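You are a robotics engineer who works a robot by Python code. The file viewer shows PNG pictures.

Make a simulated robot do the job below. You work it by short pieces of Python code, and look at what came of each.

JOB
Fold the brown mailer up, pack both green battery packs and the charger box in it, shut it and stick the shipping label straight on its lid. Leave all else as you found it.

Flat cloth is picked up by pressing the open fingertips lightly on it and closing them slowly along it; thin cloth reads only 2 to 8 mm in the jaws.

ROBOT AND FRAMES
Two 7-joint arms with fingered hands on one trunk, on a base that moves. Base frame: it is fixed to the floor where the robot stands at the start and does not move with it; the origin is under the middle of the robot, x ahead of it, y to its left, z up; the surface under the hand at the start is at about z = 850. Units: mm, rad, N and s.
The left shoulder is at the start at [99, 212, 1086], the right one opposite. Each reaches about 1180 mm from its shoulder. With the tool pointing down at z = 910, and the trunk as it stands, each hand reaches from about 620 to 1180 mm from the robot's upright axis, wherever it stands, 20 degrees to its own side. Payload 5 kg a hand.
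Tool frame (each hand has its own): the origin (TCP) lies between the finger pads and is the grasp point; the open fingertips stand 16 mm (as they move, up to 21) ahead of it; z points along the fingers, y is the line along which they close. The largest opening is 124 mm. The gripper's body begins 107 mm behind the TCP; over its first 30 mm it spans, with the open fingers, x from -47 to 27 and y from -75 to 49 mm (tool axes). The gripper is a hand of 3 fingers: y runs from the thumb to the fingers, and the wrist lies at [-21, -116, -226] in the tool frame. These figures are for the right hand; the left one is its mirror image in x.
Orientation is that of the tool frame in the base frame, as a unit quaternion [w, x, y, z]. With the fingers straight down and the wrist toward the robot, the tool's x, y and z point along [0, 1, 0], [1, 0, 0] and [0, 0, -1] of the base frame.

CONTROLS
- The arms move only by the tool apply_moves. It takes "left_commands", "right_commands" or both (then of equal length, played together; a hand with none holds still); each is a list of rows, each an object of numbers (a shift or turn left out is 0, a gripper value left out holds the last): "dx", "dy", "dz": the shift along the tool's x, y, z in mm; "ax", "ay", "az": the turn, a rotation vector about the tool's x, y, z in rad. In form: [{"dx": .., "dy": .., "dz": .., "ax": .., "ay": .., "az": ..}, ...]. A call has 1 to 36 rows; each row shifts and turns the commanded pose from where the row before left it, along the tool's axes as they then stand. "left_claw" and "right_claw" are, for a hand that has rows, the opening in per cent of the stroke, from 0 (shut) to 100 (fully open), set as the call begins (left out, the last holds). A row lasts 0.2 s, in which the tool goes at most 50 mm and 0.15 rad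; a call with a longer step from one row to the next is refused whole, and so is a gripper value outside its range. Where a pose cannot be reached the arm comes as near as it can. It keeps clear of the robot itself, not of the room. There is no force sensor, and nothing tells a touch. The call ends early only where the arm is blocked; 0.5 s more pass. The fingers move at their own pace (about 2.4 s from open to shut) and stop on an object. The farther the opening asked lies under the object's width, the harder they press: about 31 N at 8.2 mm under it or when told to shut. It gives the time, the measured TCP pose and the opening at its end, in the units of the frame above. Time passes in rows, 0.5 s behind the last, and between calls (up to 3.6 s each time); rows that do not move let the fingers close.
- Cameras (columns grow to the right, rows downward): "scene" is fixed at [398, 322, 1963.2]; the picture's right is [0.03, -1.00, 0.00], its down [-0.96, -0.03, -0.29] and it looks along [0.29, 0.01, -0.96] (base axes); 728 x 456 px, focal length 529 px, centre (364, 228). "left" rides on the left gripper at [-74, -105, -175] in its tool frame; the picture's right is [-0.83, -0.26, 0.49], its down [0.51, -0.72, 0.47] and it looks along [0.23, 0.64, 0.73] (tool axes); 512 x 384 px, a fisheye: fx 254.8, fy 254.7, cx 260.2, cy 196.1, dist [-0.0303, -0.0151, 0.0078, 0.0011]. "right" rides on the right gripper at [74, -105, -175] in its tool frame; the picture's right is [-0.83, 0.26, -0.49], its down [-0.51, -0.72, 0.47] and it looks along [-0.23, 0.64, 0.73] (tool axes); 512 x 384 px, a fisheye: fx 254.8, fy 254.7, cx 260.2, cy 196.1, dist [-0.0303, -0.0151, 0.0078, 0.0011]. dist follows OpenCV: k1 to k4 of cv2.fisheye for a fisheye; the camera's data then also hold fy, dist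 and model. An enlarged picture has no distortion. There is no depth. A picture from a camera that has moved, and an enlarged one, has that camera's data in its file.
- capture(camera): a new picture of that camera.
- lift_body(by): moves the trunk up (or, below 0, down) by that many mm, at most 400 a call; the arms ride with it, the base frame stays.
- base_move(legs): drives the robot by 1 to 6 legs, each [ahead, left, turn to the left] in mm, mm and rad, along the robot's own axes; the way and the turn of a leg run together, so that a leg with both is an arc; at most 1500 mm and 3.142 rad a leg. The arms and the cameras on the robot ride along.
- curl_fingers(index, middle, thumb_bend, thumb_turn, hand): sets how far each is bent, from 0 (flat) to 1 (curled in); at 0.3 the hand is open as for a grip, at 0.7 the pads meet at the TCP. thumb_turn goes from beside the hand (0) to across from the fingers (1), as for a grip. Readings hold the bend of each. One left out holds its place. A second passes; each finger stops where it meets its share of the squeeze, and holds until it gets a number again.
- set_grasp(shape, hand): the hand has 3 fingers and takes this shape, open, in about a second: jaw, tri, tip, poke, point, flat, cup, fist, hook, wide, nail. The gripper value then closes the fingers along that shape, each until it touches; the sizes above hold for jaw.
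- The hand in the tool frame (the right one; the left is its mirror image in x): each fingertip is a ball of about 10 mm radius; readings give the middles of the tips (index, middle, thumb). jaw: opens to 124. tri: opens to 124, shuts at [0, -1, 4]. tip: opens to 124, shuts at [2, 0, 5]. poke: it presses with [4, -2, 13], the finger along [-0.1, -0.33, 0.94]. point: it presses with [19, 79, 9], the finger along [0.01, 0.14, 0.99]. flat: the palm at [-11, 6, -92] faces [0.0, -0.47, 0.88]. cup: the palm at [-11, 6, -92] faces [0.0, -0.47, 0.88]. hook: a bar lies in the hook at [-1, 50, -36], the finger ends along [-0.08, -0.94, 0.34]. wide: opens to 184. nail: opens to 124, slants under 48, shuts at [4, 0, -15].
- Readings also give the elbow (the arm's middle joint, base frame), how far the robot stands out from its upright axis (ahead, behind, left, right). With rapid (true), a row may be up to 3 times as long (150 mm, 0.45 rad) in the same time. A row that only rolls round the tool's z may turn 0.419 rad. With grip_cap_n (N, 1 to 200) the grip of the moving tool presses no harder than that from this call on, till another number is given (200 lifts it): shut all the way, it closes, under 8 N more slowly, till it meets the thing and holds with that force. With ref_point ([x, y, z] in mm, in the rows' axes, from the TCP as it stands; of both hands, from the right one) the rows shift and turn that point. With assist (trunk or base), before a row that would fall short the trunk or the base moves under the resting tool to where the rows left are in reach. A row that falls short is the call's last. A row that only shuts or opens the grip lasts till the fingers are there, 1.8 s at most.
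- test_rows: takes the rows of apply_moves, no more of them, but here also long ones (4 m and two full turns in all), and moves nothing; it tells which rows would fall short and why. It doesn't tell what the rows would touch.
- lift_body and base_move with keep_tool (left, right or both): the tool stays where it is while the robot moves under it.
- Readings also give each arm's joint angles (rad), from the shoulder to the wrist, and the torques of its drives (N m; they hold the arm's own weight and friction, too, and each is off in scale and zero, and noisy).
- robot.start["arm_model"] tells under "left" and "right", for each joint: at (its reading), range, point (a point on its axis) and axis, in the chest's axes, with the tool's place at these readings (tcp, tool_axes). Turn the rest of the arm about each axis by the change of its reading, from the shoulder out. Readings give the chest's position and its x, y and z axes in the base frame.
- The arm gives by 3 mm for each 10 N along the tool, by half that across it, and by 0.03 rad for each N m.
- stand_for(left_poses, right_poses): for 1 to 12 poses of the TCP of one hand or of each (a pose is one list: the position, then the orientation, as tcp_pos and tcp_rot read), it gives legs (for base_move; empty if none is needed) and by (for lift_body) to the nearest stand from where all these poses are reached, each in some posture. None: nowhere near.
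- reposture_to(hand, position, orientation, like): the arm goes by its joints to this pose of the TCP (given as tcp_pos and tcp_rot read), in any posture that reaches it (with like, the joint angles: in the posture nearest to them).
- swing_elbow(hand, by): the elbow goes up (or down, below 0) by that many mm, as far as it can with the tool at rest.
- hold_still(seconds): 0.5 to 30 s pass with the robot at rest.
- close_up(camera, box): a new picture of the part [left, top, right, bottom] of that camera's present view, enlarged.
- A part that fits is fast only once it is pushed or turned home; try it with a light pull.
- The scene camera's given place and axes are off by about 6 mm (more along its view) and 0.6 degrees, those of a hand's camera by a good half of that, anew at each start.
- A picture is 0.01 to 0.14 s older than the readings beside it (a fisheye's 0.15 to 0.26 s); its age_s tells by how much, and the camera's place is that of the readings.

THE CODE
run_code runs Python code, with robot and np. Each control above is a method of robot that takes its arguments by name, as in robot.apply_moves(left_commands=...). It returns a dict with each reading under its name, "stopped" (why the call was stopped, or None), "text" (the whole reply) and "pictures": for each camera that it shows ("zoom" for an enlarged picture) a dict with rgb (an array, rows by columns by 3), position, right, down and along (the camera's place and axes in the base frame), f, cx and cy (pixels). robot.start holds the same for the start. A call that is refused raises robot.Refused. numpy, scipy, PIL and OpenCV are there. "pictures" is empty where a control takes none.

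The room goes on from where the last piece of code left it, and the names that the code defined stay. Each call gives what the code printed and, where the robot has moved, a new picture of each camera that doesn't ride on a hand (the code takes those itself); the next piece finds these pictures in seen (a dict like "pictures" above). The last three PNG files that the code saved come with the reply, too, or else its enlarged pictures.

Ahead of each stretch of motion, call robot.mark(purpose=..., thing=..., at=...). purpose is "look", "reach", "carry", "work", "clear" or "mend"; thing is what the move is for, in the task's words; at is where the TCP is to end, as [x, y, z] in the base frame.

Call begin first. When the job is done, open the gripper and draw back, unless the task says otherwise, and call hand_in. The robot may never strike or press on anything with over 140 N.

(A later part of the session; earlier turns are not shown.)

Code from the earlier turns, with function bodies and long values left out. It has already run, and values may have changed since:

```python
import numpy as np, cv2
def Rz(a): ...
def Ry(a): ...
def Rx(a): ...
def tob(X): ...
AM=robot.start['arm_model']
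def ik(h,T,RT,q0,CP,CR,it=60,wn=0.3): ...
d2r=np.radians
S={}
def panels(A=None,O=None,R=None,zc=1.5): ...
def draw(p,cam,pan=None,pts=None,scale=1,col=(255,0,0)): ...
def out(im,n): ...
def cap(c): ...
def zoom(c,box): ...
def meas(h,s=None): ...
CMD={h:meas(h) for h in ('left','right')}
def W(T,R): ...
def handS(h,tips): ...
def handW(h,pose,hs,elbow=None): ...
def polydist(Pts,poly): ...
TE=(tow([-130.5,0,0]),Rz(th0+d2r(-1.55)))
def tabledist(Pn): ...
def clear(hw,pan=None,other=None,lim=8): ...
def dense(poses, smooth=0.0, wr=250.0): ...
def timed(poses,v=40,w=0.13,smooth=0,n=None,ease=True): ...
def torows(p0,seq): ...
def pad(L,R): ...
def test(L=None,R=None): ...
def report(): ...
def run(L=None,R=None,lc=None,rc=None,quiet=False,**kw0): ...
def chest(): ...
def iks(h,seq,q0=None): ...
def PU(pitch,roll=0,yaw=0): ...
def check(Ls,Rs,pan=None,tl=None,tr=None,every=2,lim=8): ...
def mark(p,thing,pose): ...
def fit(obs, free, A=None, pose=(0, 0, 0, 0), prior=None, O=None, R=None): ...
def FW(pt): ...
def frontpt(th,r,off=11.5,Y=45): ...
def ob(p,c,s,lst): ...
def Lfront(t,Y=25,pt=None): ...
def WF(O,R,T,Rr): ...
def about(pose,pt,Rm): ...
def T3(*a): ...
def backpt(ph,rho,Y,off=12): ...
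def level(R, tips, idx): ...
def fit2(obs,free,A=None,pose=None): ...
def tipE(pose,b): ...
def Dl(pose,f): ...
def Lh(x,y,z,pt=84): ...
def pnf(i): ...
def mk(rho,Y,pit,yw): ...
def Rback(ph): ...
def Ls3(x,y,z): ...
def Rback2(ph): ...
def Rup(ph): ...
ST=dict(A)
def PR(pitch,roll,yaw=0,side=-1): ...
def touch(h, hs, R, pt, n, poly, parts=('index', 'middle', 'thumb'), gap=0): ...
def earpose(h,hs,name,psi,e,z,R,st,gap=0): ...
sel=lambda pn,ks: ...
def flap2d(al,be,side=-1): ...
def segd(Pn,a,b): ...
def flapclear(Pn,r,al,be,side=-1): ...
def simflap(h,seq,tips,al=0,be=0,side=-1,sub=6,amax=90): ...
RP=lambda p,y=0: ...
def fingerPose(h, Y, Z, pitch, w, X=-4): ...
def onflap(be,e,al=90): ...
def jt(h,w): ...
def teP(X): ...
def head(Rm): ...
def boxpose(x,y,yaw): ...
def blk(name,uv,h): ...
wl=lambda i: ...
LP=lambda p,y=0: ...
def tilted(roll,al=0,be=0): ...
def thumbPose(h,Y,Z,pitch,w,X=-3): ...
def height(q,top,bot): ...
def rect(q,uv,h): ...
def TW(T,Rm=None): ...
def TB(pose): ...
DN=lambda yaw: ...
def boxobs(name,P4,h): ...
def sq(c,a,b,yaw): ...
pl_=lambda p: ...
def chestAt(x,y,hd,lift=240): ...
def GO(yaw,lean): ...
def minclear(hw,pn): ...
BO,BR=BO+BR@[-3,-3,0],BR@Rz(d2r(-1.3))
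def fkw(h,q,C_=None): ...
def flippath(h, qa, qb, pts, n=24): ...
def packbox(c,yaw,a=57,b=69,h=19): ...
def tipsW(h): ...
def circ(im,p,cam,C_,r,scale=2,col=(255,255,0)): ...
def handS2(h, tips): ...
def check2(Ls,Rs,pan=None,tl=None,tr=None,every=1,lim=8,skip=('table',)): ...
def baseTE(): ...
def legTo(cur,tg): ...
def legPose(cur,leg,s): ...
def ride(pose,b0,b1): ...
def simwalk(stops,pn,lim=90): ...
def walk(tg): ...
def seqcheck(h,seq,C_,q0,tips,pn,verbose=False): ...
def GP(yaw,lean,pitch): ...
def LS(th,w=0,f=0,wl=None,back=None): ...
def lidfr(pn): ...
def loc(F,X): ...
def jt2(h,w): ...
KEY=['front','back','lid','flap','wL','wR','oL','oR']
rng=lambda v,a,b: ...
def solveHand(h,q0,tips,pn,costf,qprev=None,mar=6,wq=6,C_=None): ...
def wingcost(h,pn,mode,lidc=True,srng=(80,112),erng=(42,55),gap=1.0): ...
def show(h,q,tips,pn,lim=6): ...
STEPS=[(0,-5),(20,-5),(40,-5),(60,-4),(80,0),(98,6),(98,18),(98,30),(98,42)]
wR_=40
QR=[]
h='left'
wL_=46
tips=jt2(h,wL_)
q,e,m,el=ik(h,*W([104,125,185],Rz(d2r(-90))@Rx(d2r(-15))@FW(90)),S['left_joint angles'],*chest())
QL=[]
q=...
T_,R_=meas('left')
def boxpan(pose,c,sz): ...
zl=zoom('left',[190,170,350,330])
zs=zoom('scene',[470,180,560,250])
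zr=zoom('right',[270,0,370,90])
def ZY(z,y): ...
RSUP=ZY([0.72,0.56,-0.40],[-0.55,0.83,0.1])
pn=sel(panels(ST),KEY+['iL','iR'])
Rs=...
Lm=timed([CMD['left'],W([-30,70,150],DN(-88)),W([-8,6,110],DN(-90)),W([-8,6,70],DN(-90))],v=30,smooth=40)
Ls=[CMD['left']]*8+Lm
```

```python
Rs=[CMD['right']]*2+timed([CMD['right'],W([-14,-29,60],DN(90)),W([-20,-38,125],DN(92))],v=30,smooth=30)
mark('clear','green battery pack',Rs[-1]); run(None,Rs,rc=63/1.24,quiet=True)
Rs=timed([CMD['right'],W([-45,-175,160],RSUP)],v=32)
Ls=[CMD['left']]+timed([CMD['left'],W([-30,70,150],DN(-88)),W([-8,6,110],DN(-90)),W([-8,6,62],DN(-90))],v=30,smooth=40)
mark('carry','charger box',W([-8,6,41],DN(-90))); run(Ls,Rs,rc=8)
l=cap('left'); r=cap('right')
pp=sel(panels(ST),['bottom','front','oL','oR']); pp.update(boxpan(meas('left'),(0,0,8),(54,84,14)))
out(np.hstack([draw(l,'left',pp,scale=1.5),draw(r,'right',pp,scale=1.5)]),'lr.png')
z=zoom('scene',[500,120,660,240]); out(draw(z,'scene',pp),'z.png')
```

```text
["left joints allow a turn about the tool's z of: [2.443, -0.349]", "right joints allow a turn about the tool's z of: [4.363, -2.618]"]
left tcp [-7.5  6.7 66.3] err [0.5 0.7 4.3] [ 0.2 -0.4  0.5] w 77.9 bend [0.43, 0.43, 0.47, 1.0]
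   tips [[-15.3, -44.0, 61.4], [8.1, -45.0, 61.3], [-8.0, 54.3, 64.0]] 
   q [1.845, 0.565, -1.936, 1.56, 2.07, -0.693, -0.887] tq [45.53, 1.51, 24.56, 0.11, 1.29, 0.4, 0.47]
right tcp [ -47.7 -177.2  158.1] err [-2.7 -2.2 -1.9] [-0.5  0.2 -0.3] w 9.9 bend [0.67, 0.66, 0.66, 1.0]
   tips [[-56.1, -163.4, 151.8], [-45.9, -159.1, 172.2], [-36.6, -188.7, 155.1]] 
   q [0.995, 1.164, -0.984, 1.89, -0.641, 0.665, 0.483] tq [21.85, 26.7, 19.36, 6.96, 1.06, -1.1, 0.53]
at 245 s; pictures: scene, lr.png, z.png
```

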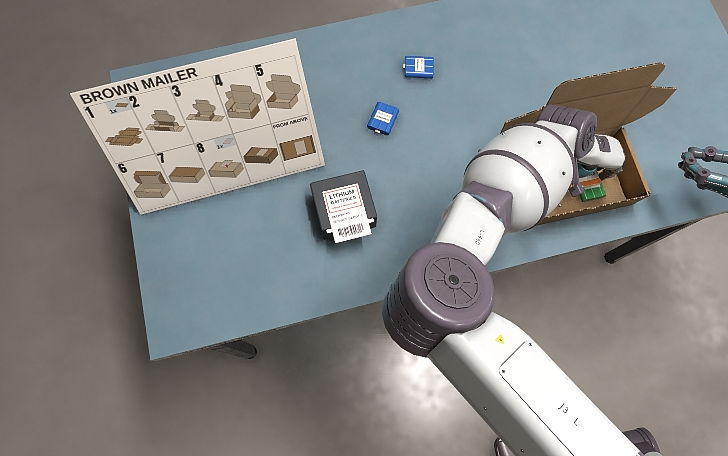

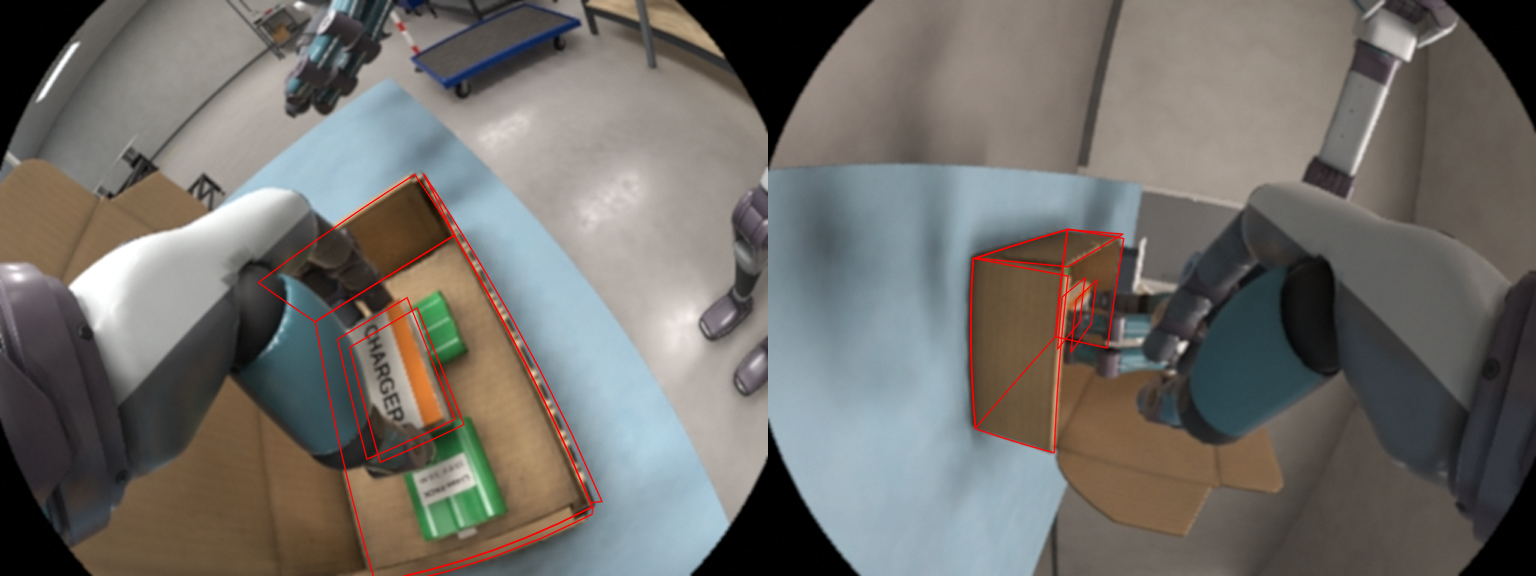

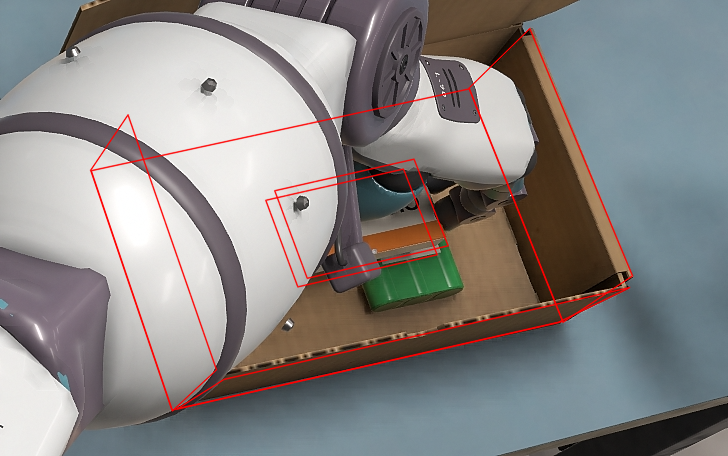

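```python
Ls=timed([CMD['left'],W([-8,5,34.5],DN(-90))],v=12)
mark('carry','charger box',W([-8,6,38],DN(-90))); run(Ls,None)
zl=zoom('left',[170,150,370,350]); out(draw(zl,'left',boxpan(meas('left'),(0,0,8),(54,84,14))),'a.png')
```

```text
["left joints allow a turn about the tool's z of: [2.443, -0.349]"]
left tcp [-7.4  4.9 38.4] err [ 0.6 -0.1  3.9] [-0.2 -0.3  0.4] w 77.5 bend [0.43, 0.43, 0.47, 0.99]
   tips [[-15.4, -45.9, 33.8], [8.0, -46.3, 33.2], [-9.3, 53.0, 35.1]] 
   q [1.806, 0.555, -1.936, 1.534, 2.068, -0.672, -0.916] tq [43.14, 2.12, 21.04, -0.1, 0.72, 0.2, 0.56]
right tcp [ -48.2 -177.2  158.5] err [-3.2 -2.2 -1.5] [-0.5  0.2 -0.3] w 9.9 bend [0.67, 0.66, 0.66, 1.0]
   tips [[-56.6, -163.4, 152.2], [-46.4, -159.1, 172.6], [-37.1, -188.6, 155.5]] 
   q [0.997, 1.166, -0.984, 1.894, -0.642, 0.665, 0.485] tq [21.88, 25.95, 19.22, 7.12, 1.15, -0.94, 0.53]
at 246 s; pictures: scene, a.png
```

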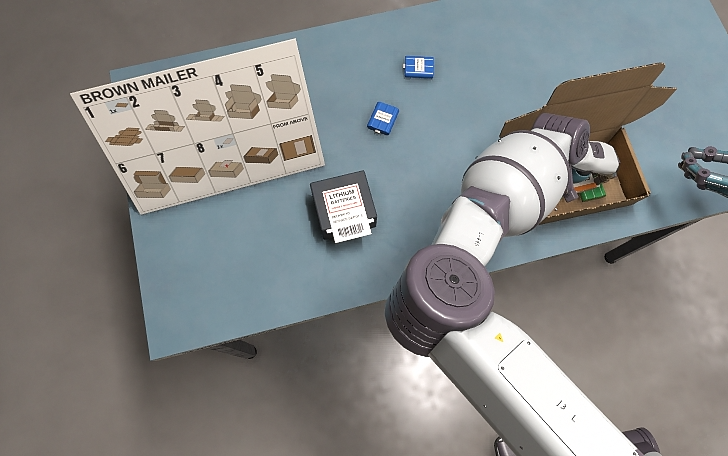

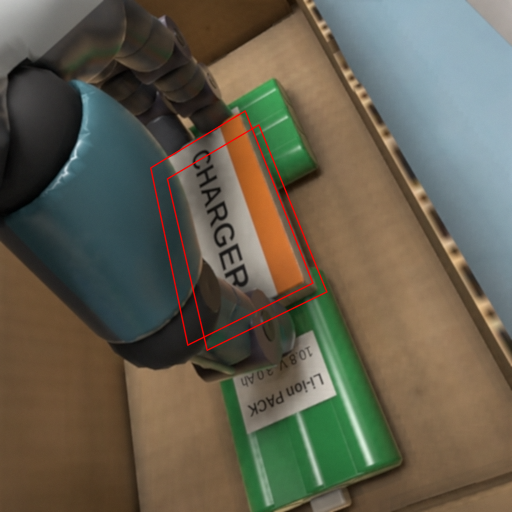

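```python
def supcost(pn,sr=(85,100),yr=(35,60),gap=2):
    F=lidfr(pn)
    def c(tp,R_,D,n,T_):
        fl=loc(F['lid'],tp); j=(-fl[:,2]).argmin()
        return [2*(-fl[j,2]-11.5-gap),rng(fl[j,0],*sr),rng(fl[j,1],*yr)],{'lid':{'index':0,'middle':0,'thumb':0}}
    return c
def showF(h,q,tips,pn,key='flap',lim=6):
    T_,R_,el=fkw(h,q); F=lidfr(pn); tp=tips@R_.T+T_; Rb=BR.T@R_; rg=np.array(AM[h]['range'])
    print(tob(T_).round(0),'y',Rb[:,1].round(2),'z',Rb[:,2].round(2),loc(F[key],tp).round(0).tolist(),'mg %.2f'%np.minimum(q-rg[:,0],rg[:,1]-q).min(),q.round(2),'\n      ',clear(handW(h,(T_,R_),handS2(h,tips),el),pn,None,lim))
tR=np.array(S['right_fingertips'])
pnx=sel(panels(LS(-4,0,112)),KEY); pnx['flap2']=panels(LS(0,0,112))['flap']; pnx['flap3']=panels(LS(-4,0,85))['flap']; pnx['wL2']=panels(LS(-4,105,0))['wL']
q,e,m,el=ik('right',*W([68,45,162],ZY([0.8,0.55,-0.2],[-0.55,0.83,0.0])),S['right_joint angles'],*chest()); print(e,m)
qSup,c=solveHand('right',q,tR,pnx,supcost(pnx),mar=8); print(c); showF('right',qSup,tR,pnx,'lid',12)
def flapcost(pn,er=(48,56),yr=(55,85),use=(0,1)):
    F=lidfr(pn)
    def c(tp,R_,D,n,T_):
        fl=loc(F['flap'],tp[list(use)]); j=fl[:,2].argmin()
        return [2*(fl[j,2]-11.5),rng(fl[j,0],*er),rng(fl[j,1],*yr)],{'flap':{'index':0,'middle':0,**({'thumb':0} if 2 in use else {})}}
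    return c
tL=jt2('left',46)
q,e,m,el=ik('left',*W([118,100,282],Rz(d2r(-90))@Rx(d2r(-18))@FW(90)),S['left_joint angles'],*chest()); print(e,m)
QF=[]
for f,th in [(0,-5),(25,-3),(50,-3),(75,-3),(92,-3),(108,-3)]:
    pnx=sel(panels(LS(th,0,f)),KEY)
    q,c=solveHand('left',q,tL,pnx,flapcost(pnx),wq=8); QF.append(q); print(f,round(c,1),end=' '); showF('left',q,tL,pnx)
```

```text
4.614323365932014e-13 0.8190618143744737
1.7248994872679992
[ 63.  47. 163.] y [-0.48  0.86 -0.15] z [ 0.88  0.47 -0.08] [[73.0, 62.0, -27.0], [95.0, 66.0, -27.0], [85.0, 35.0, -14.0]] mg 0.74 [ 1.18  0.73 -1.21  1.77 -1.12  0.22  0.52] 
       thumb-lid:3 thumb_tip-lid:2 middle-flap2:8 thumb-flap2:8 index-wL2:12
4.2663395813326946e-13 0.2577920421289166
0 0.1 [119.  88. 274.] y [ 0.   -1.    0.02] z [-0.29 -0.02 -0.96] [[48.0, 55.0, 12.0], [43.0, 54.0, 35.0], [47.0, 121.0, 20.0]] mg 0.29 [ 1.66  0.34 -1.    0.86  1.81 -1.71 -0.93] 
       index-flap:0 index_tip-flap:0
25 1.1 [ 92. 118. 276.] y [-0.02 -1.    0.05] z [-0.3  -0.04 -0.95] [[48.0, 85.0, 12.0], [33.0, 84.0, 30.0], [40.0, 151.0, 20.0]] mg 0.30 [ 1.64  0.44 -1.03  0.99  1.9  -1.71 -0.92] 
       index-flap:2 index_tip-flap:0
50 0.1 [ 73.  98. 267.] y [-0.07 -1.    0.06] z [-0.32 -0.04 -0.95] [[48.0, 66.0, 12.0], [26.0, 63.0, 22.0], [34.0, 131.0, 17.0]] mg 0.30 [ 1.62  0.43 -1.04  1.04  1.92 -1.71 -0.91] 
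       index-flap:3 index_tip-flap:0
75 0.5 [ 38.  91. 259.] y [-0.14 -0.99  0.09] z [-0.35 -0.04 -0.93] [[72.0, 59.0, 12.0], [48.0, 55.0, 12.0], [53.0, 123.0, 11.0]] mg 0.30 [ 1.59  0.47 -1.06  1.13  1.99 -1.71 -0.9 ] 
       index-flap:5 index_tip-flap:1 middle-flap:4 middle_tip-flap:0
92 0.0 [ 33.  93. 246.] y [-0.14 -0.99  0.09] z [-0.37 -0.03 -0.93] [[70.0, 62.0, 20.0], [48.0, 57.0, 12.0], [53.0, 125.0, 13.0]] mg 0.30 [ 1.57  0.48 -1.07  1.14  1.99 -1.71 -0.9 ] 
       middle-flap:4 middle_tip-flap:0
108 0.0 [ 30.  96. 233.] y [-0.13 -0.99  0.08] z [-0.38 -0.02 -0.92] [[68.0, 64.0, 26.0], [49.0, 60.0, 12.0], [53.0, 128.0, 15.0]] mg 0.30 [ 1.56  0.48 -1.08  1.14  1.99 -1.71 -0.9 ] 
       middle-flap:3 middle_tip-flap:0
at 246 s; pictures: none, as the robot has not moved
```

```python
RLF=Rz(d2r(-90))@Rx(d2r(-17))@FW(90)
def flapPose(f,th=-3,e=52,Y=70,gap=0,Rm=RLF,tips=tL):
    F=lidfr(panels(LS(th,0,f)))['flap']; Rw=BR@Rm; tp=tips[:2]@Rw.T; j=(tp@F[3]).argmin()
    return F[0]+F[1]*e+F[2]*Y+F[3]*(11.5+gap)-tp[j],Rw
for f in (0,25,50,65,75,90,108): print(f,tob(flapPose(f)[0]).round(0))
pSup=fkw('right',qSup)[:2]
L1=[CMD['left']]*2+timed([CMD['left'],W([-8,8,115],DN(-90))],v=30)
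L2=timed([L1[-1],W([0,40,200],DN(-90)),W([30,95,315],Rz(d2r(-90))@Rx(d2r(-5))@FW(90)),W([85,105,335],Rz(d2r(-90))@Rx(d2r(-10))@FW(90)),W([126,104,312],Rz(d2r(-90))@Rx(d2r(-14))@FW(90)),flapPose(0,-5,gap=6)],v=40,smooth=40)
R2=[CMD['right']]*3+timed([CMD['right'],(pSup[0]+BR@np.array([-45,-25,0]),pSup[1]),pSup],v=28,smooth=40)
print(len(L2),len(R2))
check2(L1+L2,[CMD['right']]*len(L1)+R2,pn,tl=lambda i:jt2('left',95 if i<len(L1)+3 else 46),lim=20)
test(L1+L2,[CMD['right']]*len(L1)+R2)
```

```text
0 [112. 103. 280.]
25 [ 89. 103. 281.]
50 [ 68. 103. 272.]
65 [ 58. 103. 263.]
75 [ 52. 103. 256.]
90 [ 24. 104. 250.]
108 [ 22. 103. 233.]
10 14
0 L 0/0.79 wrist-flap:20 | R 0/0.63 
1 L 0/0.92 wrist-flap:20 | R 0/0.63 
2 L 0/0.96  | R 0/0.63 
3 L 0/0.94  | R 0/0.63 
4 L 0/0.92  | R 0/0.63 
5 L 0/0.89  | R 0/0.63 
6 L 0/0.82  | R 0/0.63 
7 L 0/0.75  | R 0/0.63 
8 L 0/0.68  | R 0/0.62 
9 L 0/0.60  | R 0/0.60 
10 L 0/0.52  | R 0/0.59 
11 L 0/0.43 middle-flap:18 middle_tip-flap:16 | R 0/0.59 
12 L 0/0.35 index-flap:11 index_tip-flap:7 middle-flap:16 middle_tip-flap:14 | R 0/0.58 
13 L 0/0.30 index-flap:5 index_tip-flap:5 | R 0/0.59 
14 L 0/0.29 index-flap:6 index_tip-flap:6 | R 0/0.60 
15 L 0/0.28 index-flap:6 index_tip-flap:6 | R 0/0.62 
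16 L 0/0.28 index-flap:6 index_tip-flap:6 | R 0/0.66 
17 L 0/0.27 index-flap:6 index_tip-flap:6 | R 0/0.71 thumb-lid:14 thumb_tip-lid:13
18 L 0/0.27 index-flap:6 index_tip-flap:6 | R 0/0.74 index_tip-lid:16 middle_tip-lid:17 thumb-lid:5 thumb_tip-lid:4
every row is in reach
left fingertips at the last pose, as now bent (base frame): [[950.0, -62.0, 1128.0], [972.0, -56.0, 1122.0], [931.0, 35.0, 1127.0]]
right fingertips at the last pose, as now bent (base frame): [[893.0, -70.0, 999.0], [892.0, -66.0, 1023.0], [913.0, -93.0, 1012.0]]
at 246 s; pictures: scene
```

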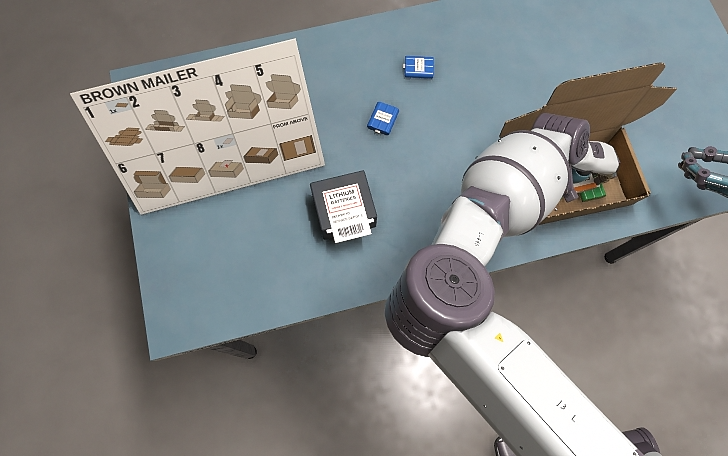

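```python
L2=timed([L1[-1],W([0,40,200],DN(-90)),W([28,95,325],Rz(d2r(-90))@Rx(d2r(-5))@FW(90)),W([85,105,345],Rz(d2r(-90))@Rx(d2r(-10))@FW(90)),W([135,104,322],Rz(d2r(-90))@Rx(d2r(-14))@FW(90)),flapPose(0,-5,gap=8)],v=32,smooth=40)
pS=(pSup[0]+BR@np.array([2,2,1.5]),pSup[1])
R2=[CMD['right']]*3+timed([CMD['right'],(pS[0]+BR@np.array([-45,-25,0]),pS[1]),pS],v=28,smooth=40)
mark('clear','charger box',L1[-1]); run(L1,None,lc=95/1.24,quiet=True)
mark('reach','mailer lid flap',L2[-1]); run(L2,R2,lc=46/1.24)
def look(A,keys=('lid','flap','wL','wR','front','oL','oR'),box=(470,30,700,250)):
    pl=sel(panels(A),list(keys)); z=zoom('scene',box); out(draw(z,'scene',pl),'z.png')
    r=cap('right'); l=cap('left'); out(np.hstack([draw(l,'left',pl,scale=1.5),draw(r,'right',pl,scale=1.5)]),'lr.png'); return z,l,r
z,l,r=look(ST)
```

```text
["left joints allow a turn about the tool's z of: [0.349, -3.491]", "right joints allow a turn about the tool's z of: [2.618, -0.175]"]
left tcp [124.8 103.8 279.9] err [-2.7  0.8  1.6] [-0.3 -0.3  0.2] w 45.9 bend [0.55, 0.55, 0.54, 1.0]
   tips [[116.8, 71.9, 276.9], [137.6, 70.4, 271.1], [123.9, 136.4, 276.8]] 
   q [1.957, 0.391, -1.763, 0.831, 2.443, -1.482, -1.107] tq [54.77, 1.27, 19.34, -2.52, 1.81, -0.26, 0.43]
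right tcp [ 62.5  48.3 160. ] err [-2.6 -1.1 -4.1] [-0.2  0.2 -0.1] w 10.0 bend [0.66, 0.66, 0.66, 1.0]
   tips [[58.9, 62.4, 150.6], [60.1, 66.9, 173.4], [72.7, 35.8, 162.0]] 
   q [1.204, 0.733, -1.243, 1.77, -1.084, 0.202, 0.496] tq [29.83, 7.64, 18.84, 10.71, 0.33, -2.17, 0.52]
at 251 s; pictures: scene, z.png, lr.png
```

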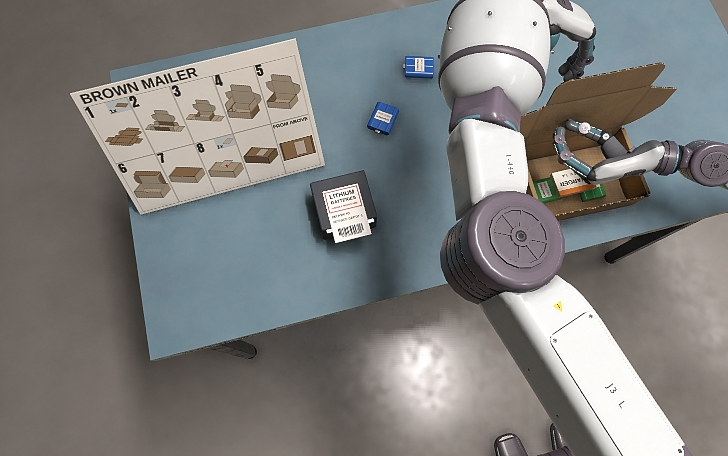

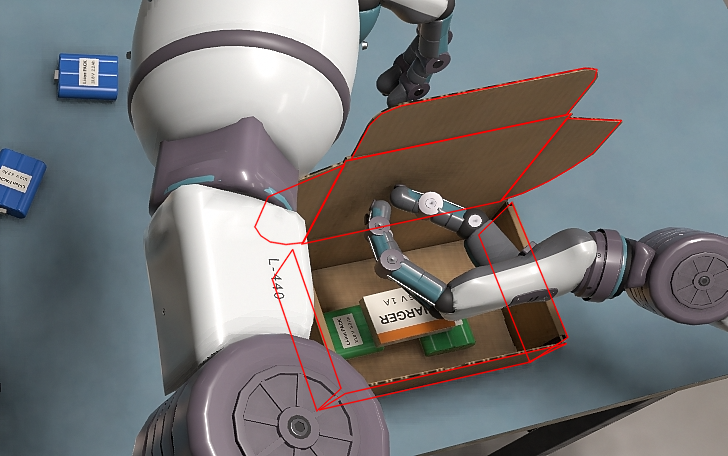

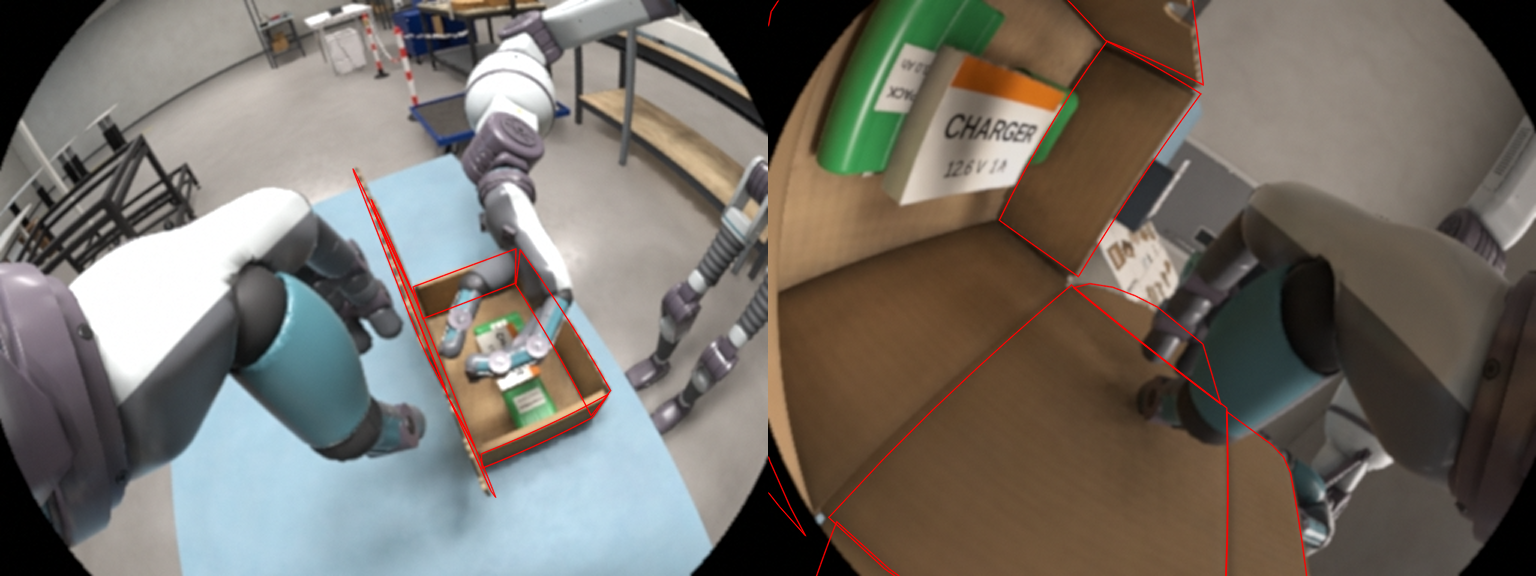

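```python
arc=[flapPose(0,-4),flapPose(12,-1.5),flapPose(25,-1),flapPose(40,-1),flapPose(58,-1)]
Ls=timed([CMD['left']]+arc,v=12,smooth=10); print(len(Ls))
mark('work','mailer lid flap',flapPose(108,-1,e=45)); run(Ls,None)
z,l,r=look(LS(-1,0,58))
```

```text
8
["left joints allow a turn about the tool's z of: [1.047, -3.84]"]
left tcp [ 55.3 104.5 270.6] err [-0.1  1.5  3.9] [-0.5 -0.6  0.3] w 47.9 bend [0.54, 0.55, 0.54, 1.0]
   tips [[46.1, 70.3, 269.2], [68.2, 71.1, 261.9], [54.4, 137.0, 267.4]] 
   q [1.991, 0.564, -1.791, 1.199, 2.428, -1.319, -0.988] tq [46.85, -0.04, 21.28, -0.91, 1.74, -1.27, 0.37]
right tcp [ 60.2  49.8 158.7] err [-4.9  0.3 -5.4] [-0.2  0.3  0. ] w 7.7 bend [0.66, 0.66, 0.68, 1.0]
   tips [[56.5, 63.8, 149.3], [57.8, 68.3, 172.1], [71.2, 38.7, 159.9]] 
   q [1.204, 0.735, -1.246, 1.773, -1.086, 0.201, 0.499] tq [31.47, 8.57, 23.21, 7.74, 0.26, -3.71, 0.26]
at 254 s; pictures: scene, z.png, lr.png
```

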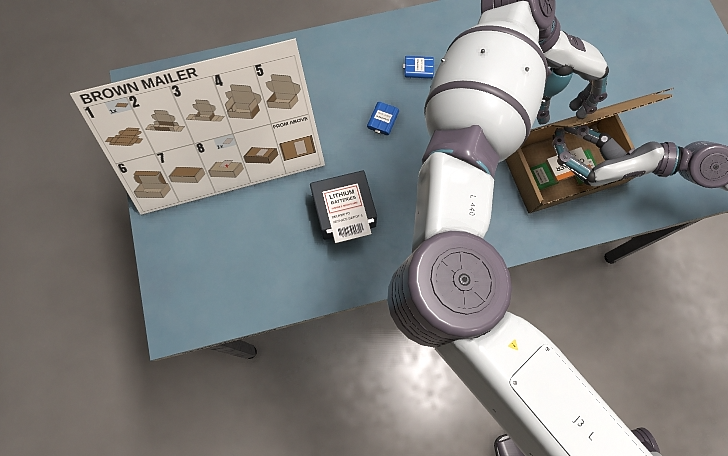

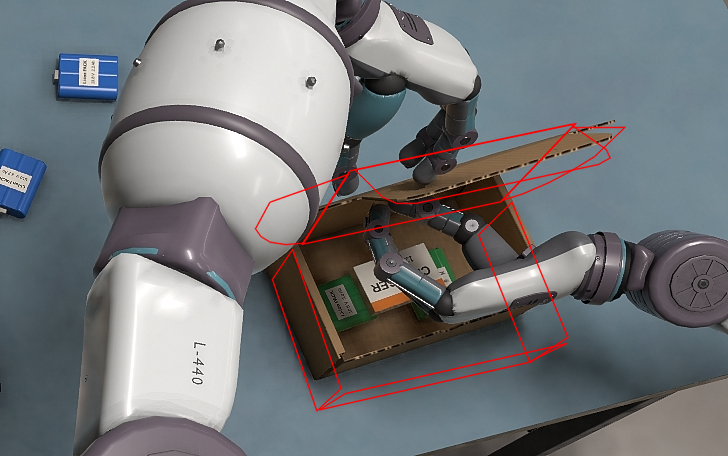

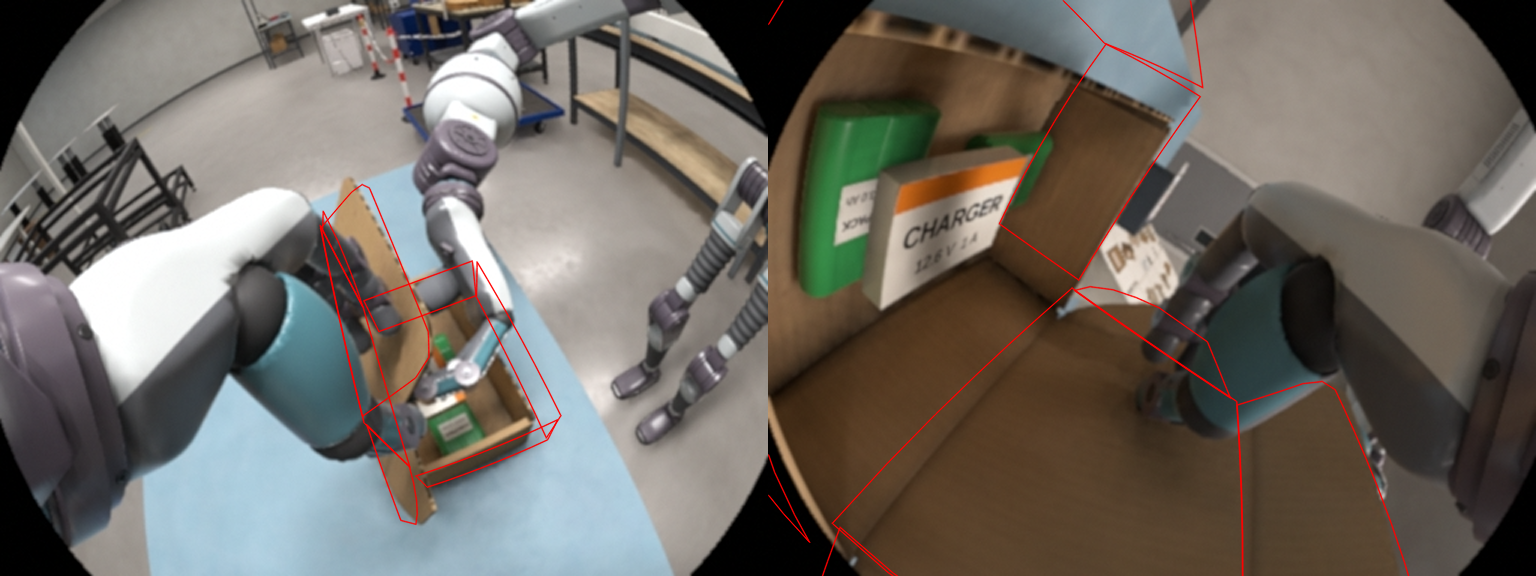

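```python
z1=zoom('scene',[495,110,665,225]); out(z1['rgb'],'a.png')
z2=zoom('scene',[540,70,690,164]); out(z2['rgb'],'b.png')
l=cap('left'); zl=zoom('left',[190,100,400,370]); out(zl['rgb'],'c.png')
```

```text
at 254 s; pictures: a.png, b.png, c.png
```

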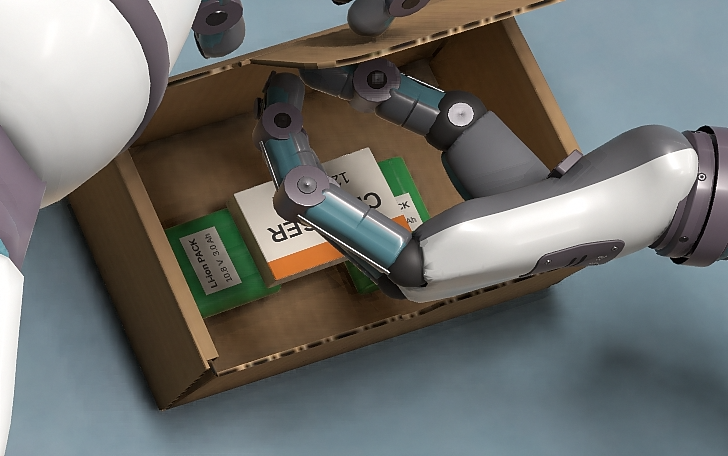

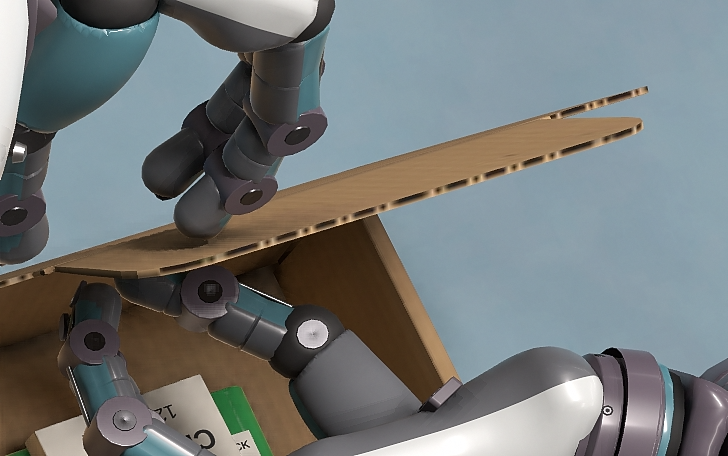

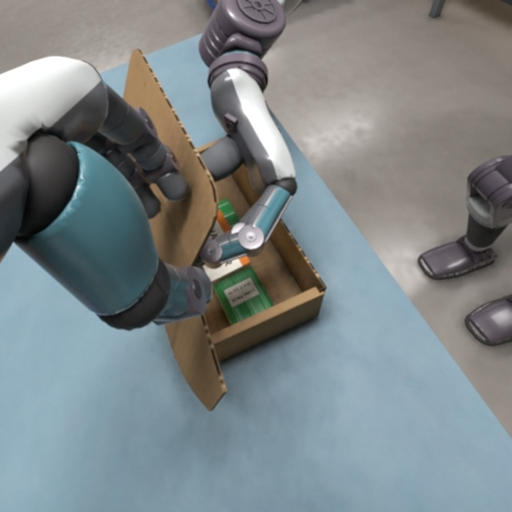

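```python
obs=ob(z1,'scene',1,[('bottom',3,161,409),('front',2,216,374),('oL',3,205,361)])+ob(z2,'scene',1,[('wR',5,647,89),('flap',4,160,272),('flap',3,137,275),('flap',5,641,127),('flap',1,55,269)])+ob(zl,'left',1,[('wL',5,226,392),('wL',4,210,409),('flap',5,138,50),('front',2,325,288),('bottom',3,319,316)])
A_,O_,R_=fit2(obs,['x','y','yaw','lid','flap','wL','wR'],LS(5,0,25,back=89))
A2,O2,R2_=fit2(obs,['x','y','z','yaw','pitch','roll','lid','flap','wL','wR'],LS(5,0,25,back=89))
pl=sel(panels(A_,O_,R_),['lid','flap','wL','wR','front','oL','oR','back'])
z=zoom('scene',(470,30,700,250)); out(draw(z,'scene',pl),'z.png')
r=cap('right'); out(np.hstack([draw(l,'left',pl,scale=1.5),draw(r,'right',pl,scale=1.5)]),'lr.png')
F=lidfr(panels(A_,O_,R_))
for h in ('left','right'):
    T_,Rm=meas(h); tp=np.array(S[h+'_fingertips'])@Rm.T+T_; print(h,loc(F['lid'],tp).round(0).tolist(),loc(F['flap'],tp).round(0).tolist())
```

```text
{'x': 40.4, 'y': -2.3, 'yaw': 4.4, 'lid': 21.7, 'flap': 9.7, 'wL': 3.8, 'wR': -2.6} res [ 1.6  1.1  2.9  0.1 15.5  7.2  7.1  1.1  0.8  0.7  0.9  5.1  7.3]
{'x': 33.1, 'y': -0.7, 'z': 5.3, 'yaw': 3.3, 'pitch': 3.2, 'roll': -0.0, 'lid': 24.6, 'flap': 7.3, 'wL': 5.0, 'wR': -6.7} res [ 3.8  1.2  0.9  0.5 14.5  6.5  7.2  2.2  0.9  1.7  0.9  2.5  1.2]
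left [[202.0, 72.0, 4.0], [187.0, 71.0, 23.0], [195.0, 138.0, 16.0]] [[52.0, 72.0, 13.0], [35.0, 71.0, 29.0], [44.0, 138.0, 24.0]]
right [[86.0, 65.0, -29.0], [107.0, 69.0, -19.0], [91.0, 39.0, -13.0]] [[-56.0, 65.0, -39.0], [-37.0, 69.0, -26.0], [-54.0, 39.0, -22.0]]
at 254 s; pictures: z.png, lr.png
```

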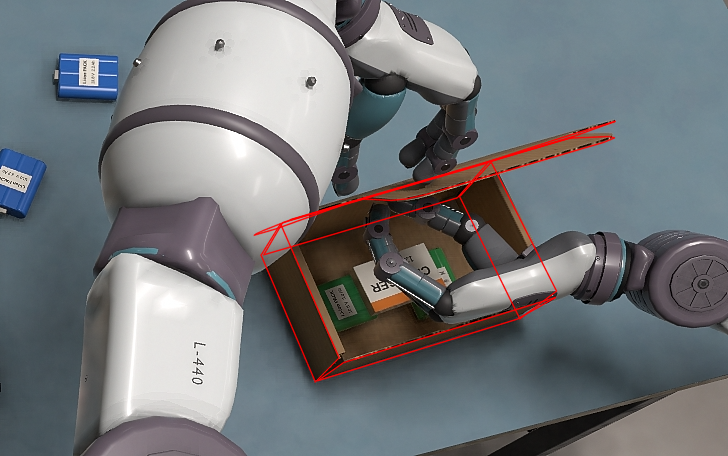

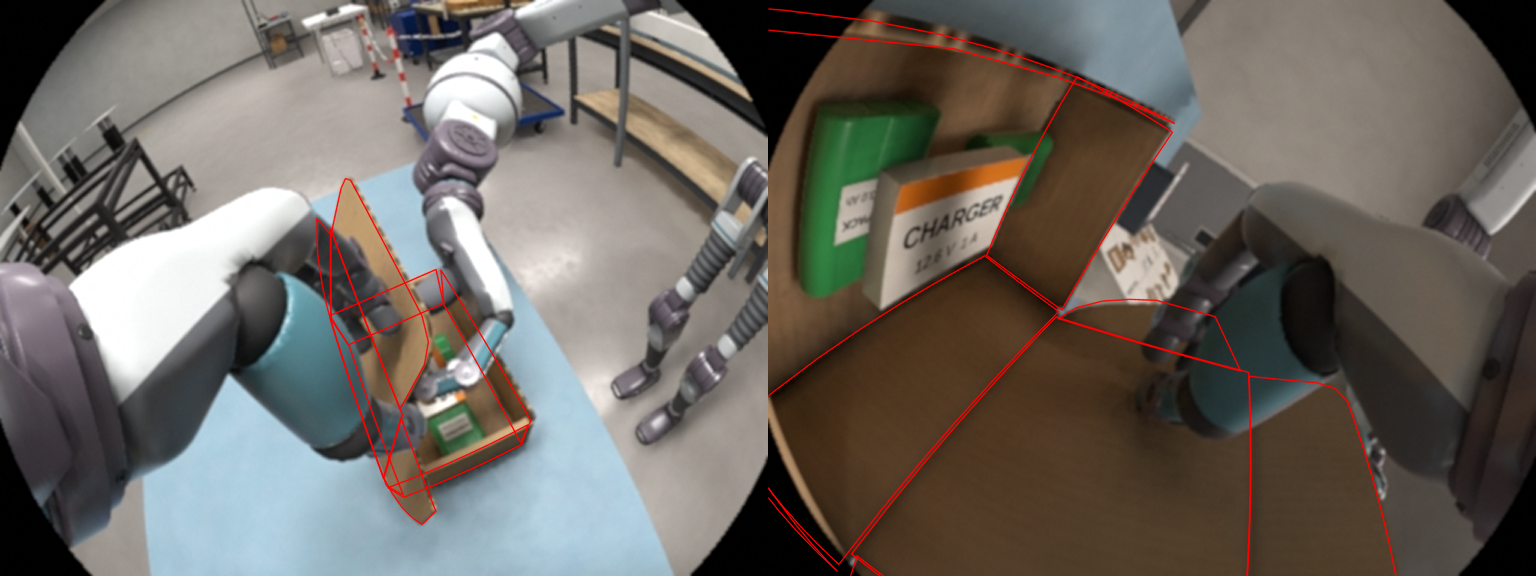

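```python
BO,BR=O_.copy(),R_.copy(); ST.update(A_); print(teP(BO).round(1),head(BR)-head(TE[1]))
def LS(th,w=0,f=0,wl=None,back=89):
    a=dict(ST); a.update(back=back,lid=th+90-back,flap=f,wR=w,wL=w if wl is None else wl); return a
tR=jt2('right',10); q=np.array(S['right_joint angles']); QS=[]
FS=[(12,20),(30,19),(48,18),(64,18),(78,18),(92,18)]
for f,th in FS:
    pnx=sel(panels(LS(th,0,f)),KEY)
    q,c=solveHand('right',q,tR,pnx,supcost(pnx,sr=(128,134),yr=(55,66),gap=0),mar=9,wq=25); QS.append(q); print(f,round(c,1),end=' '); showF('right',q,tR,pnx,'lid',9)
```

```text
[187.3 -26.2   0. ] 3.13979120356246
12 0.7 [ 14.  74. 193.] y [-0.45  0.88 -0.15] z [ 0.89  0.45 -0.04] [[120.0, 88.0, -27.0], [142.0, 92.0, -20.0], [128.0, 62.0, -12.0]] mg 0.70 [ 1.22  0.72 -1.23  1.81 -1.09  0.21  0.49] 
       middle_tip-lid:8 thumb-lid:1 thumb_tip-lid:0 middle_tip-flap:9 thumb-flap:9
30 0.0 [ 16.  72. 194.] y [-0.44  0.88 -0.16] z [ 0.9   0.44 -0.03] [[119.0, 86.0, -27.0], [142.0, 90.0, -20.0], [128.0, 60.0, -12.0]] mg 0.71 [ 1.23  0.72 -1.23  1.81 -1.1   0.21  0.49] 
       middle_tip-lid:9 thumb-lid:1 thumb_tip-lid:0 middle_tip-flap:9
48 0.7 [ 19.  68. 194.] y [-0.44  0.87 -0.2 ] z [ 0.89  0.45 -0.01] [[117.0, 82.0, -27.0], [140.0, 87.0, -21.0], [127.0, 56.0, -12.0]] mg 0.71 [ 1.23  0.73 -1.24  1.8  -1.12  0.21  0.47] 
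       thumb-lid:1 thumb_tip-lid:0 middle_tip-flap:9 thumb-flap:9
64 5.6 [ 19.  67. 191.] y [-0.41  0.88 -0.25] z [0.9  0.43 0.03] [[113.0, 80.0, -26.0], [137.0, 86.0, -22.0], [125.0, 55.0, -12.0]] mg 0.70 [ 1.22  0.73 -1.24  1.81 -1.15  0.18  0.43] 
       thumb-lid:2 thumb_tip-lid:0 middle-flap:9 middle_tip-flap:8 thumb-flap:9
78 31.9 [ 22.  79. 187.] y [-0.3   0.91 -0.29] z [0.92 0.36 0.17] [[108.0, 92.0, -22.0], [132.0, 98.0, -21.0], [123.0, 66.0, -12.0]] mg 0.70 [ 1.14  0.68 -1.22  1.81 -1.24  0.04  0.33] 
       thumb-lid:2 thumb_tip-lid:0 middle-flap:9 middle_tip-flap:8 thumb-flap:7
92 127.5 [ 28.  78. 177.] y [-0.11  0.81 -0.57] z [0.83 0.39 0.4 ] [[94.0, 89.0, -15.0], [115.0, 99.0, -23.0], [117.0, 67.0, -11.0]] mg 0.74 [ 1.13  0.66 -1.27  1.77 -1.47 -0.05  0.11] 
       index-lid:8 index_tip-lid:4 thumb-lid:2 thumb_tip-lid:-0 thumb-flap:5
at 254 s; pictures: none, as the robot has not moved
```

```python
RS_=BR.T@fkw('right',QS[1])[1]
def supPose(s,th,Y=60,gap=0,Rm=None,off=(4,0.5,4.5)):
    F=lidfr(panels(LS(th,0,0)))['lid']; Rw=BR@(RS_ if Rm is None else Rm)
    return F[0]+F[1]*s+F[2]*Y-F[3]*(11.5+gap)-Rw@tR[2]+BR@np.array(off),Rw
RLF=BR.T@CMD['left'][1]
def fP(f,th,e=52,Y=66,gap=0,lean=0):
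    p=flapPose(f,th,e,Y,gap,Rm=Ry(d2r(-lean))@RLF); return p[0]+BR@np.array([0,-1,-3]),p[1]
print(tob(CMD['left'][0]).round(0),tob(fP(10,21,52,71)[0]).round(0),tob(CMD['right'][0]).round(0),tob(supPose(91,21,39)[0]).round(0))
Ra=timed([CMD['right'],supPose(100,21,44,gap=6),supPose(124,21,57,gap=5),supPose(128,20,60)],v=14,smooth=10)
prog=[(20,19.5,128,0),(30,19,128,3),(40,18.5,127,6),(50,18,125,10),(60,18,120,14)]
Lb=[fP(f,th,54,66,lean=ln) for f,th,s,ln in prog]; Rb=[supPose(s,th) for f,th,s,ln in prog]
for p in Lb: print(tob(p[0]).round(0))
pnf=lambda i:sel(panels(LS(prog[i][1],0,prog[i][0])),KEY)
check2(Lb,Rb,pnf,lim=12)
```

```text
[ 23. 104. 267.] [ 21. 102. 267.] [ 29.  50. 164.] [ 30.  51. 162.]
[ 16.  97. 266.]
[  9.  97. 263.]
[  3.  97. 258.]
[ -2.  97. 252.]
[ -6.  97. 244.]
0 L 0/0.59 index-flap:1 index_tip-flap:-2 middle_tip-flap:11 HANDS middle_tip-middle_tip:34 | R 0/0.71 index_tip-lid:10 middle-lid:7 middle_tip-lid:2 thumb-lid:-5 thumb_tip-lid:-6 middle-flap:6 middle_tip-flap:2 thumb-flap:3 thumb_tip-flap:7 middle_tip-wL:12
1 L 0/0.62 index-flap:1 index_tip-flap:-2 middle-flap:11 middle_tip-flap:8 HANDS middle_tip-middle:30 | R 0/0.71 index_tip-lid:10 middle-lid:7 middle_tip-lid:2 thumb-lid:-5 thumb_tip-lid:-6 middle-flap:5 middle_tip-flap:2 thumb-flap:4 thumb_tip-flap:7 middle_tip-wL:12
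2 L 0/0.63 index-flap:1 index_tip-flap:-2 middle-flap:9 middle_tip-flap:5 HANDS middle_tip-middle:26 | R 0/0.72 index_tip-lid:10 middle-lid:7 middle_tip-lid:2 thumb-lid:-5 thumb_tip-lid:-6 middle-flap:4 middle_tip-flap:2 thumb-flap:4 thumb_tip-flap:8 middle_tip-wL:12
3 L 0/0.65 index-flap:1 index_tip-flap:-2 middle-flap:7 middle_tip-flap:3 HANDS middle_tip-middle:22 | R 0/0.72 index_tip-lid:10 middle-lid:7 middle_tip-lid:3 thumb-lid:-5 thumb_tip-lid:-6 middle-flap:3 middle_tip-flap:2 thumb-flap:6 thumb_tip-flap:10 middle_tip-wL:11
4 L 0/0.69 index-flap:1 index_tip-flap:-3 middle-flap:4 middle_tip-flap:0 HANDS index_tip-middle:19 | R 0/0.73 index_tip-lid:10 middle-lid:7 middle_tip-lid:3 thumb-lid:-5 thumb_tip-lid:-6 middle-flap:5 middle_tip-flap:5 thumb-flap:9 middle_tip-wL:11
at 254 s; pictures: none, as the robot has not moved
```

```python
nb=7
Lb2=timed([CMD['left']]+Lb,n=nb); Rb2=timed([Ra[-1]]+Rb,n=nb)
mark('work','mailer lid flap',Lb[-1]); run([CMD['left']]*len(Ra)+Lb2,Ra+Rb2)
z,l,r=look(LS(18,0,60))
```

```text
["left joints allow a turn about the tool's z of: [2.269, -3.84]", "right joints allow a turn about the tool's z of: [2.618, -0.175]"]
left tcp [ -8.5  97.2 246.8] err [-2.   0.1  2.8] [-0.5 -0.2  0.4] w 48.0 bend [0.53, 0.55, 0.54, 1.0]
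   tips [[-20.5, 63.2, 241.8], [3.7, 63.0, 240.7], [-6.6, 131.0, 244.5]] 
   q [2.049, 0.686, -1.85, 1.517, 2.258, -1.023, -0.944] tq [42.79, -0.22, 22.51, -1.37, 1.2, -0.42, 0.37]
right tcp [ 20.3  71.5 188. ] err [-4.7 -0.9 -3.7] [ 0.1  0.2 -0.1] w 10.3 bend [0.66, 0.66, 0.66, 1.0]
   tips [[17.6, 85.8, 178.6], [18.0, 90.0, 201.5], [30.3, 58.9, 192.4]] 
   q [1.213, 0.712, -1.222, 1.792, -1.086, 0.218, 0.471] tq [30.79, 6.96, 20.91, 8.63, 0.37, -3.01, 0.44]
at 256 s; pictures: scene, z.png, lr.png
```

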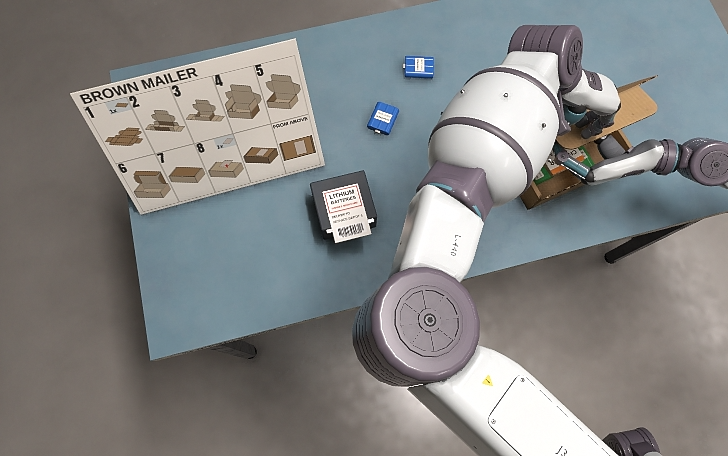

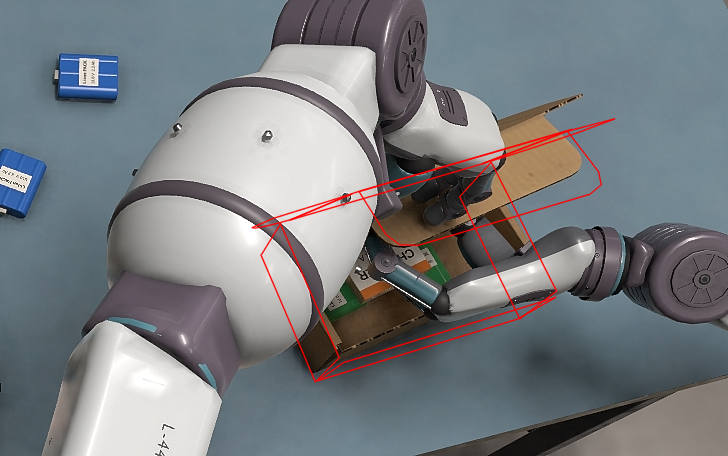

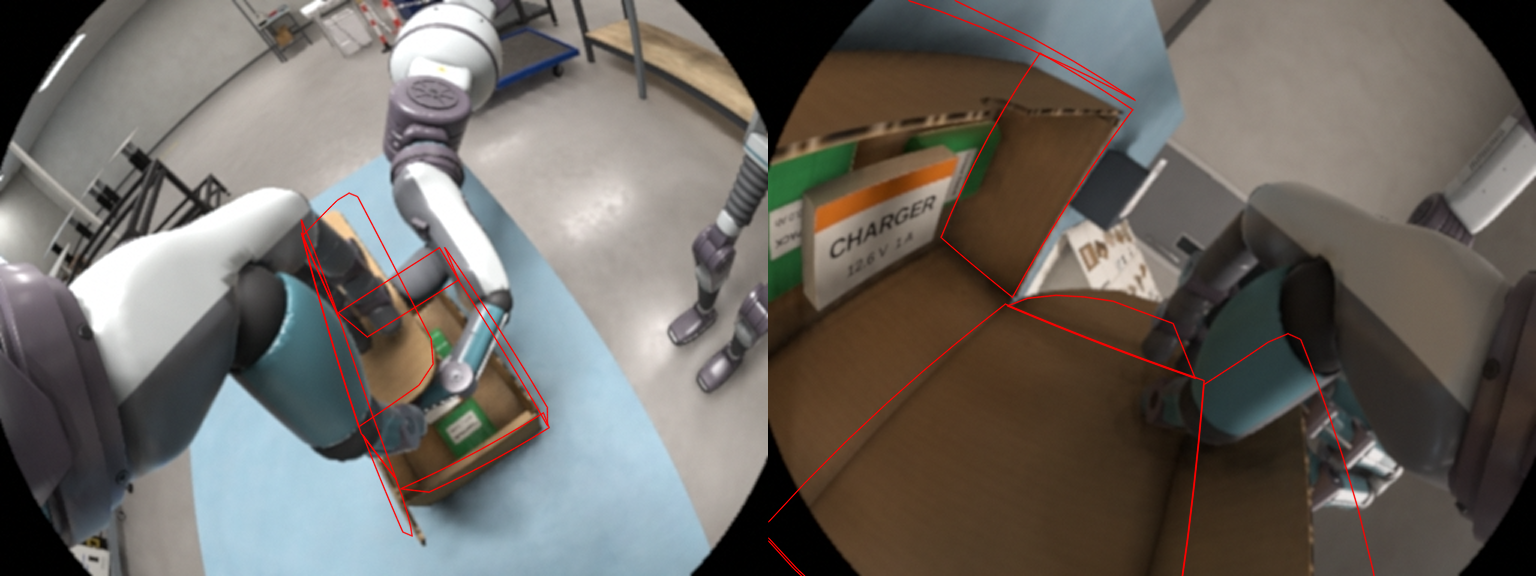

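```python
z1=zoom('scene',[510,65,690,220]); out(z1['rgb'],'a.png')
zl=zoom('left',[200,130,400,380]); out(zl['rgb'],'b.png')
r=cap('right'); out(cv2.resize(r['rgb'],None,fx=2,fy=2,interpolation=cv2.INTER_CUBIC),'c.png')
```

```text
at 256 s; pictures: a.png, b.png, c.png
```

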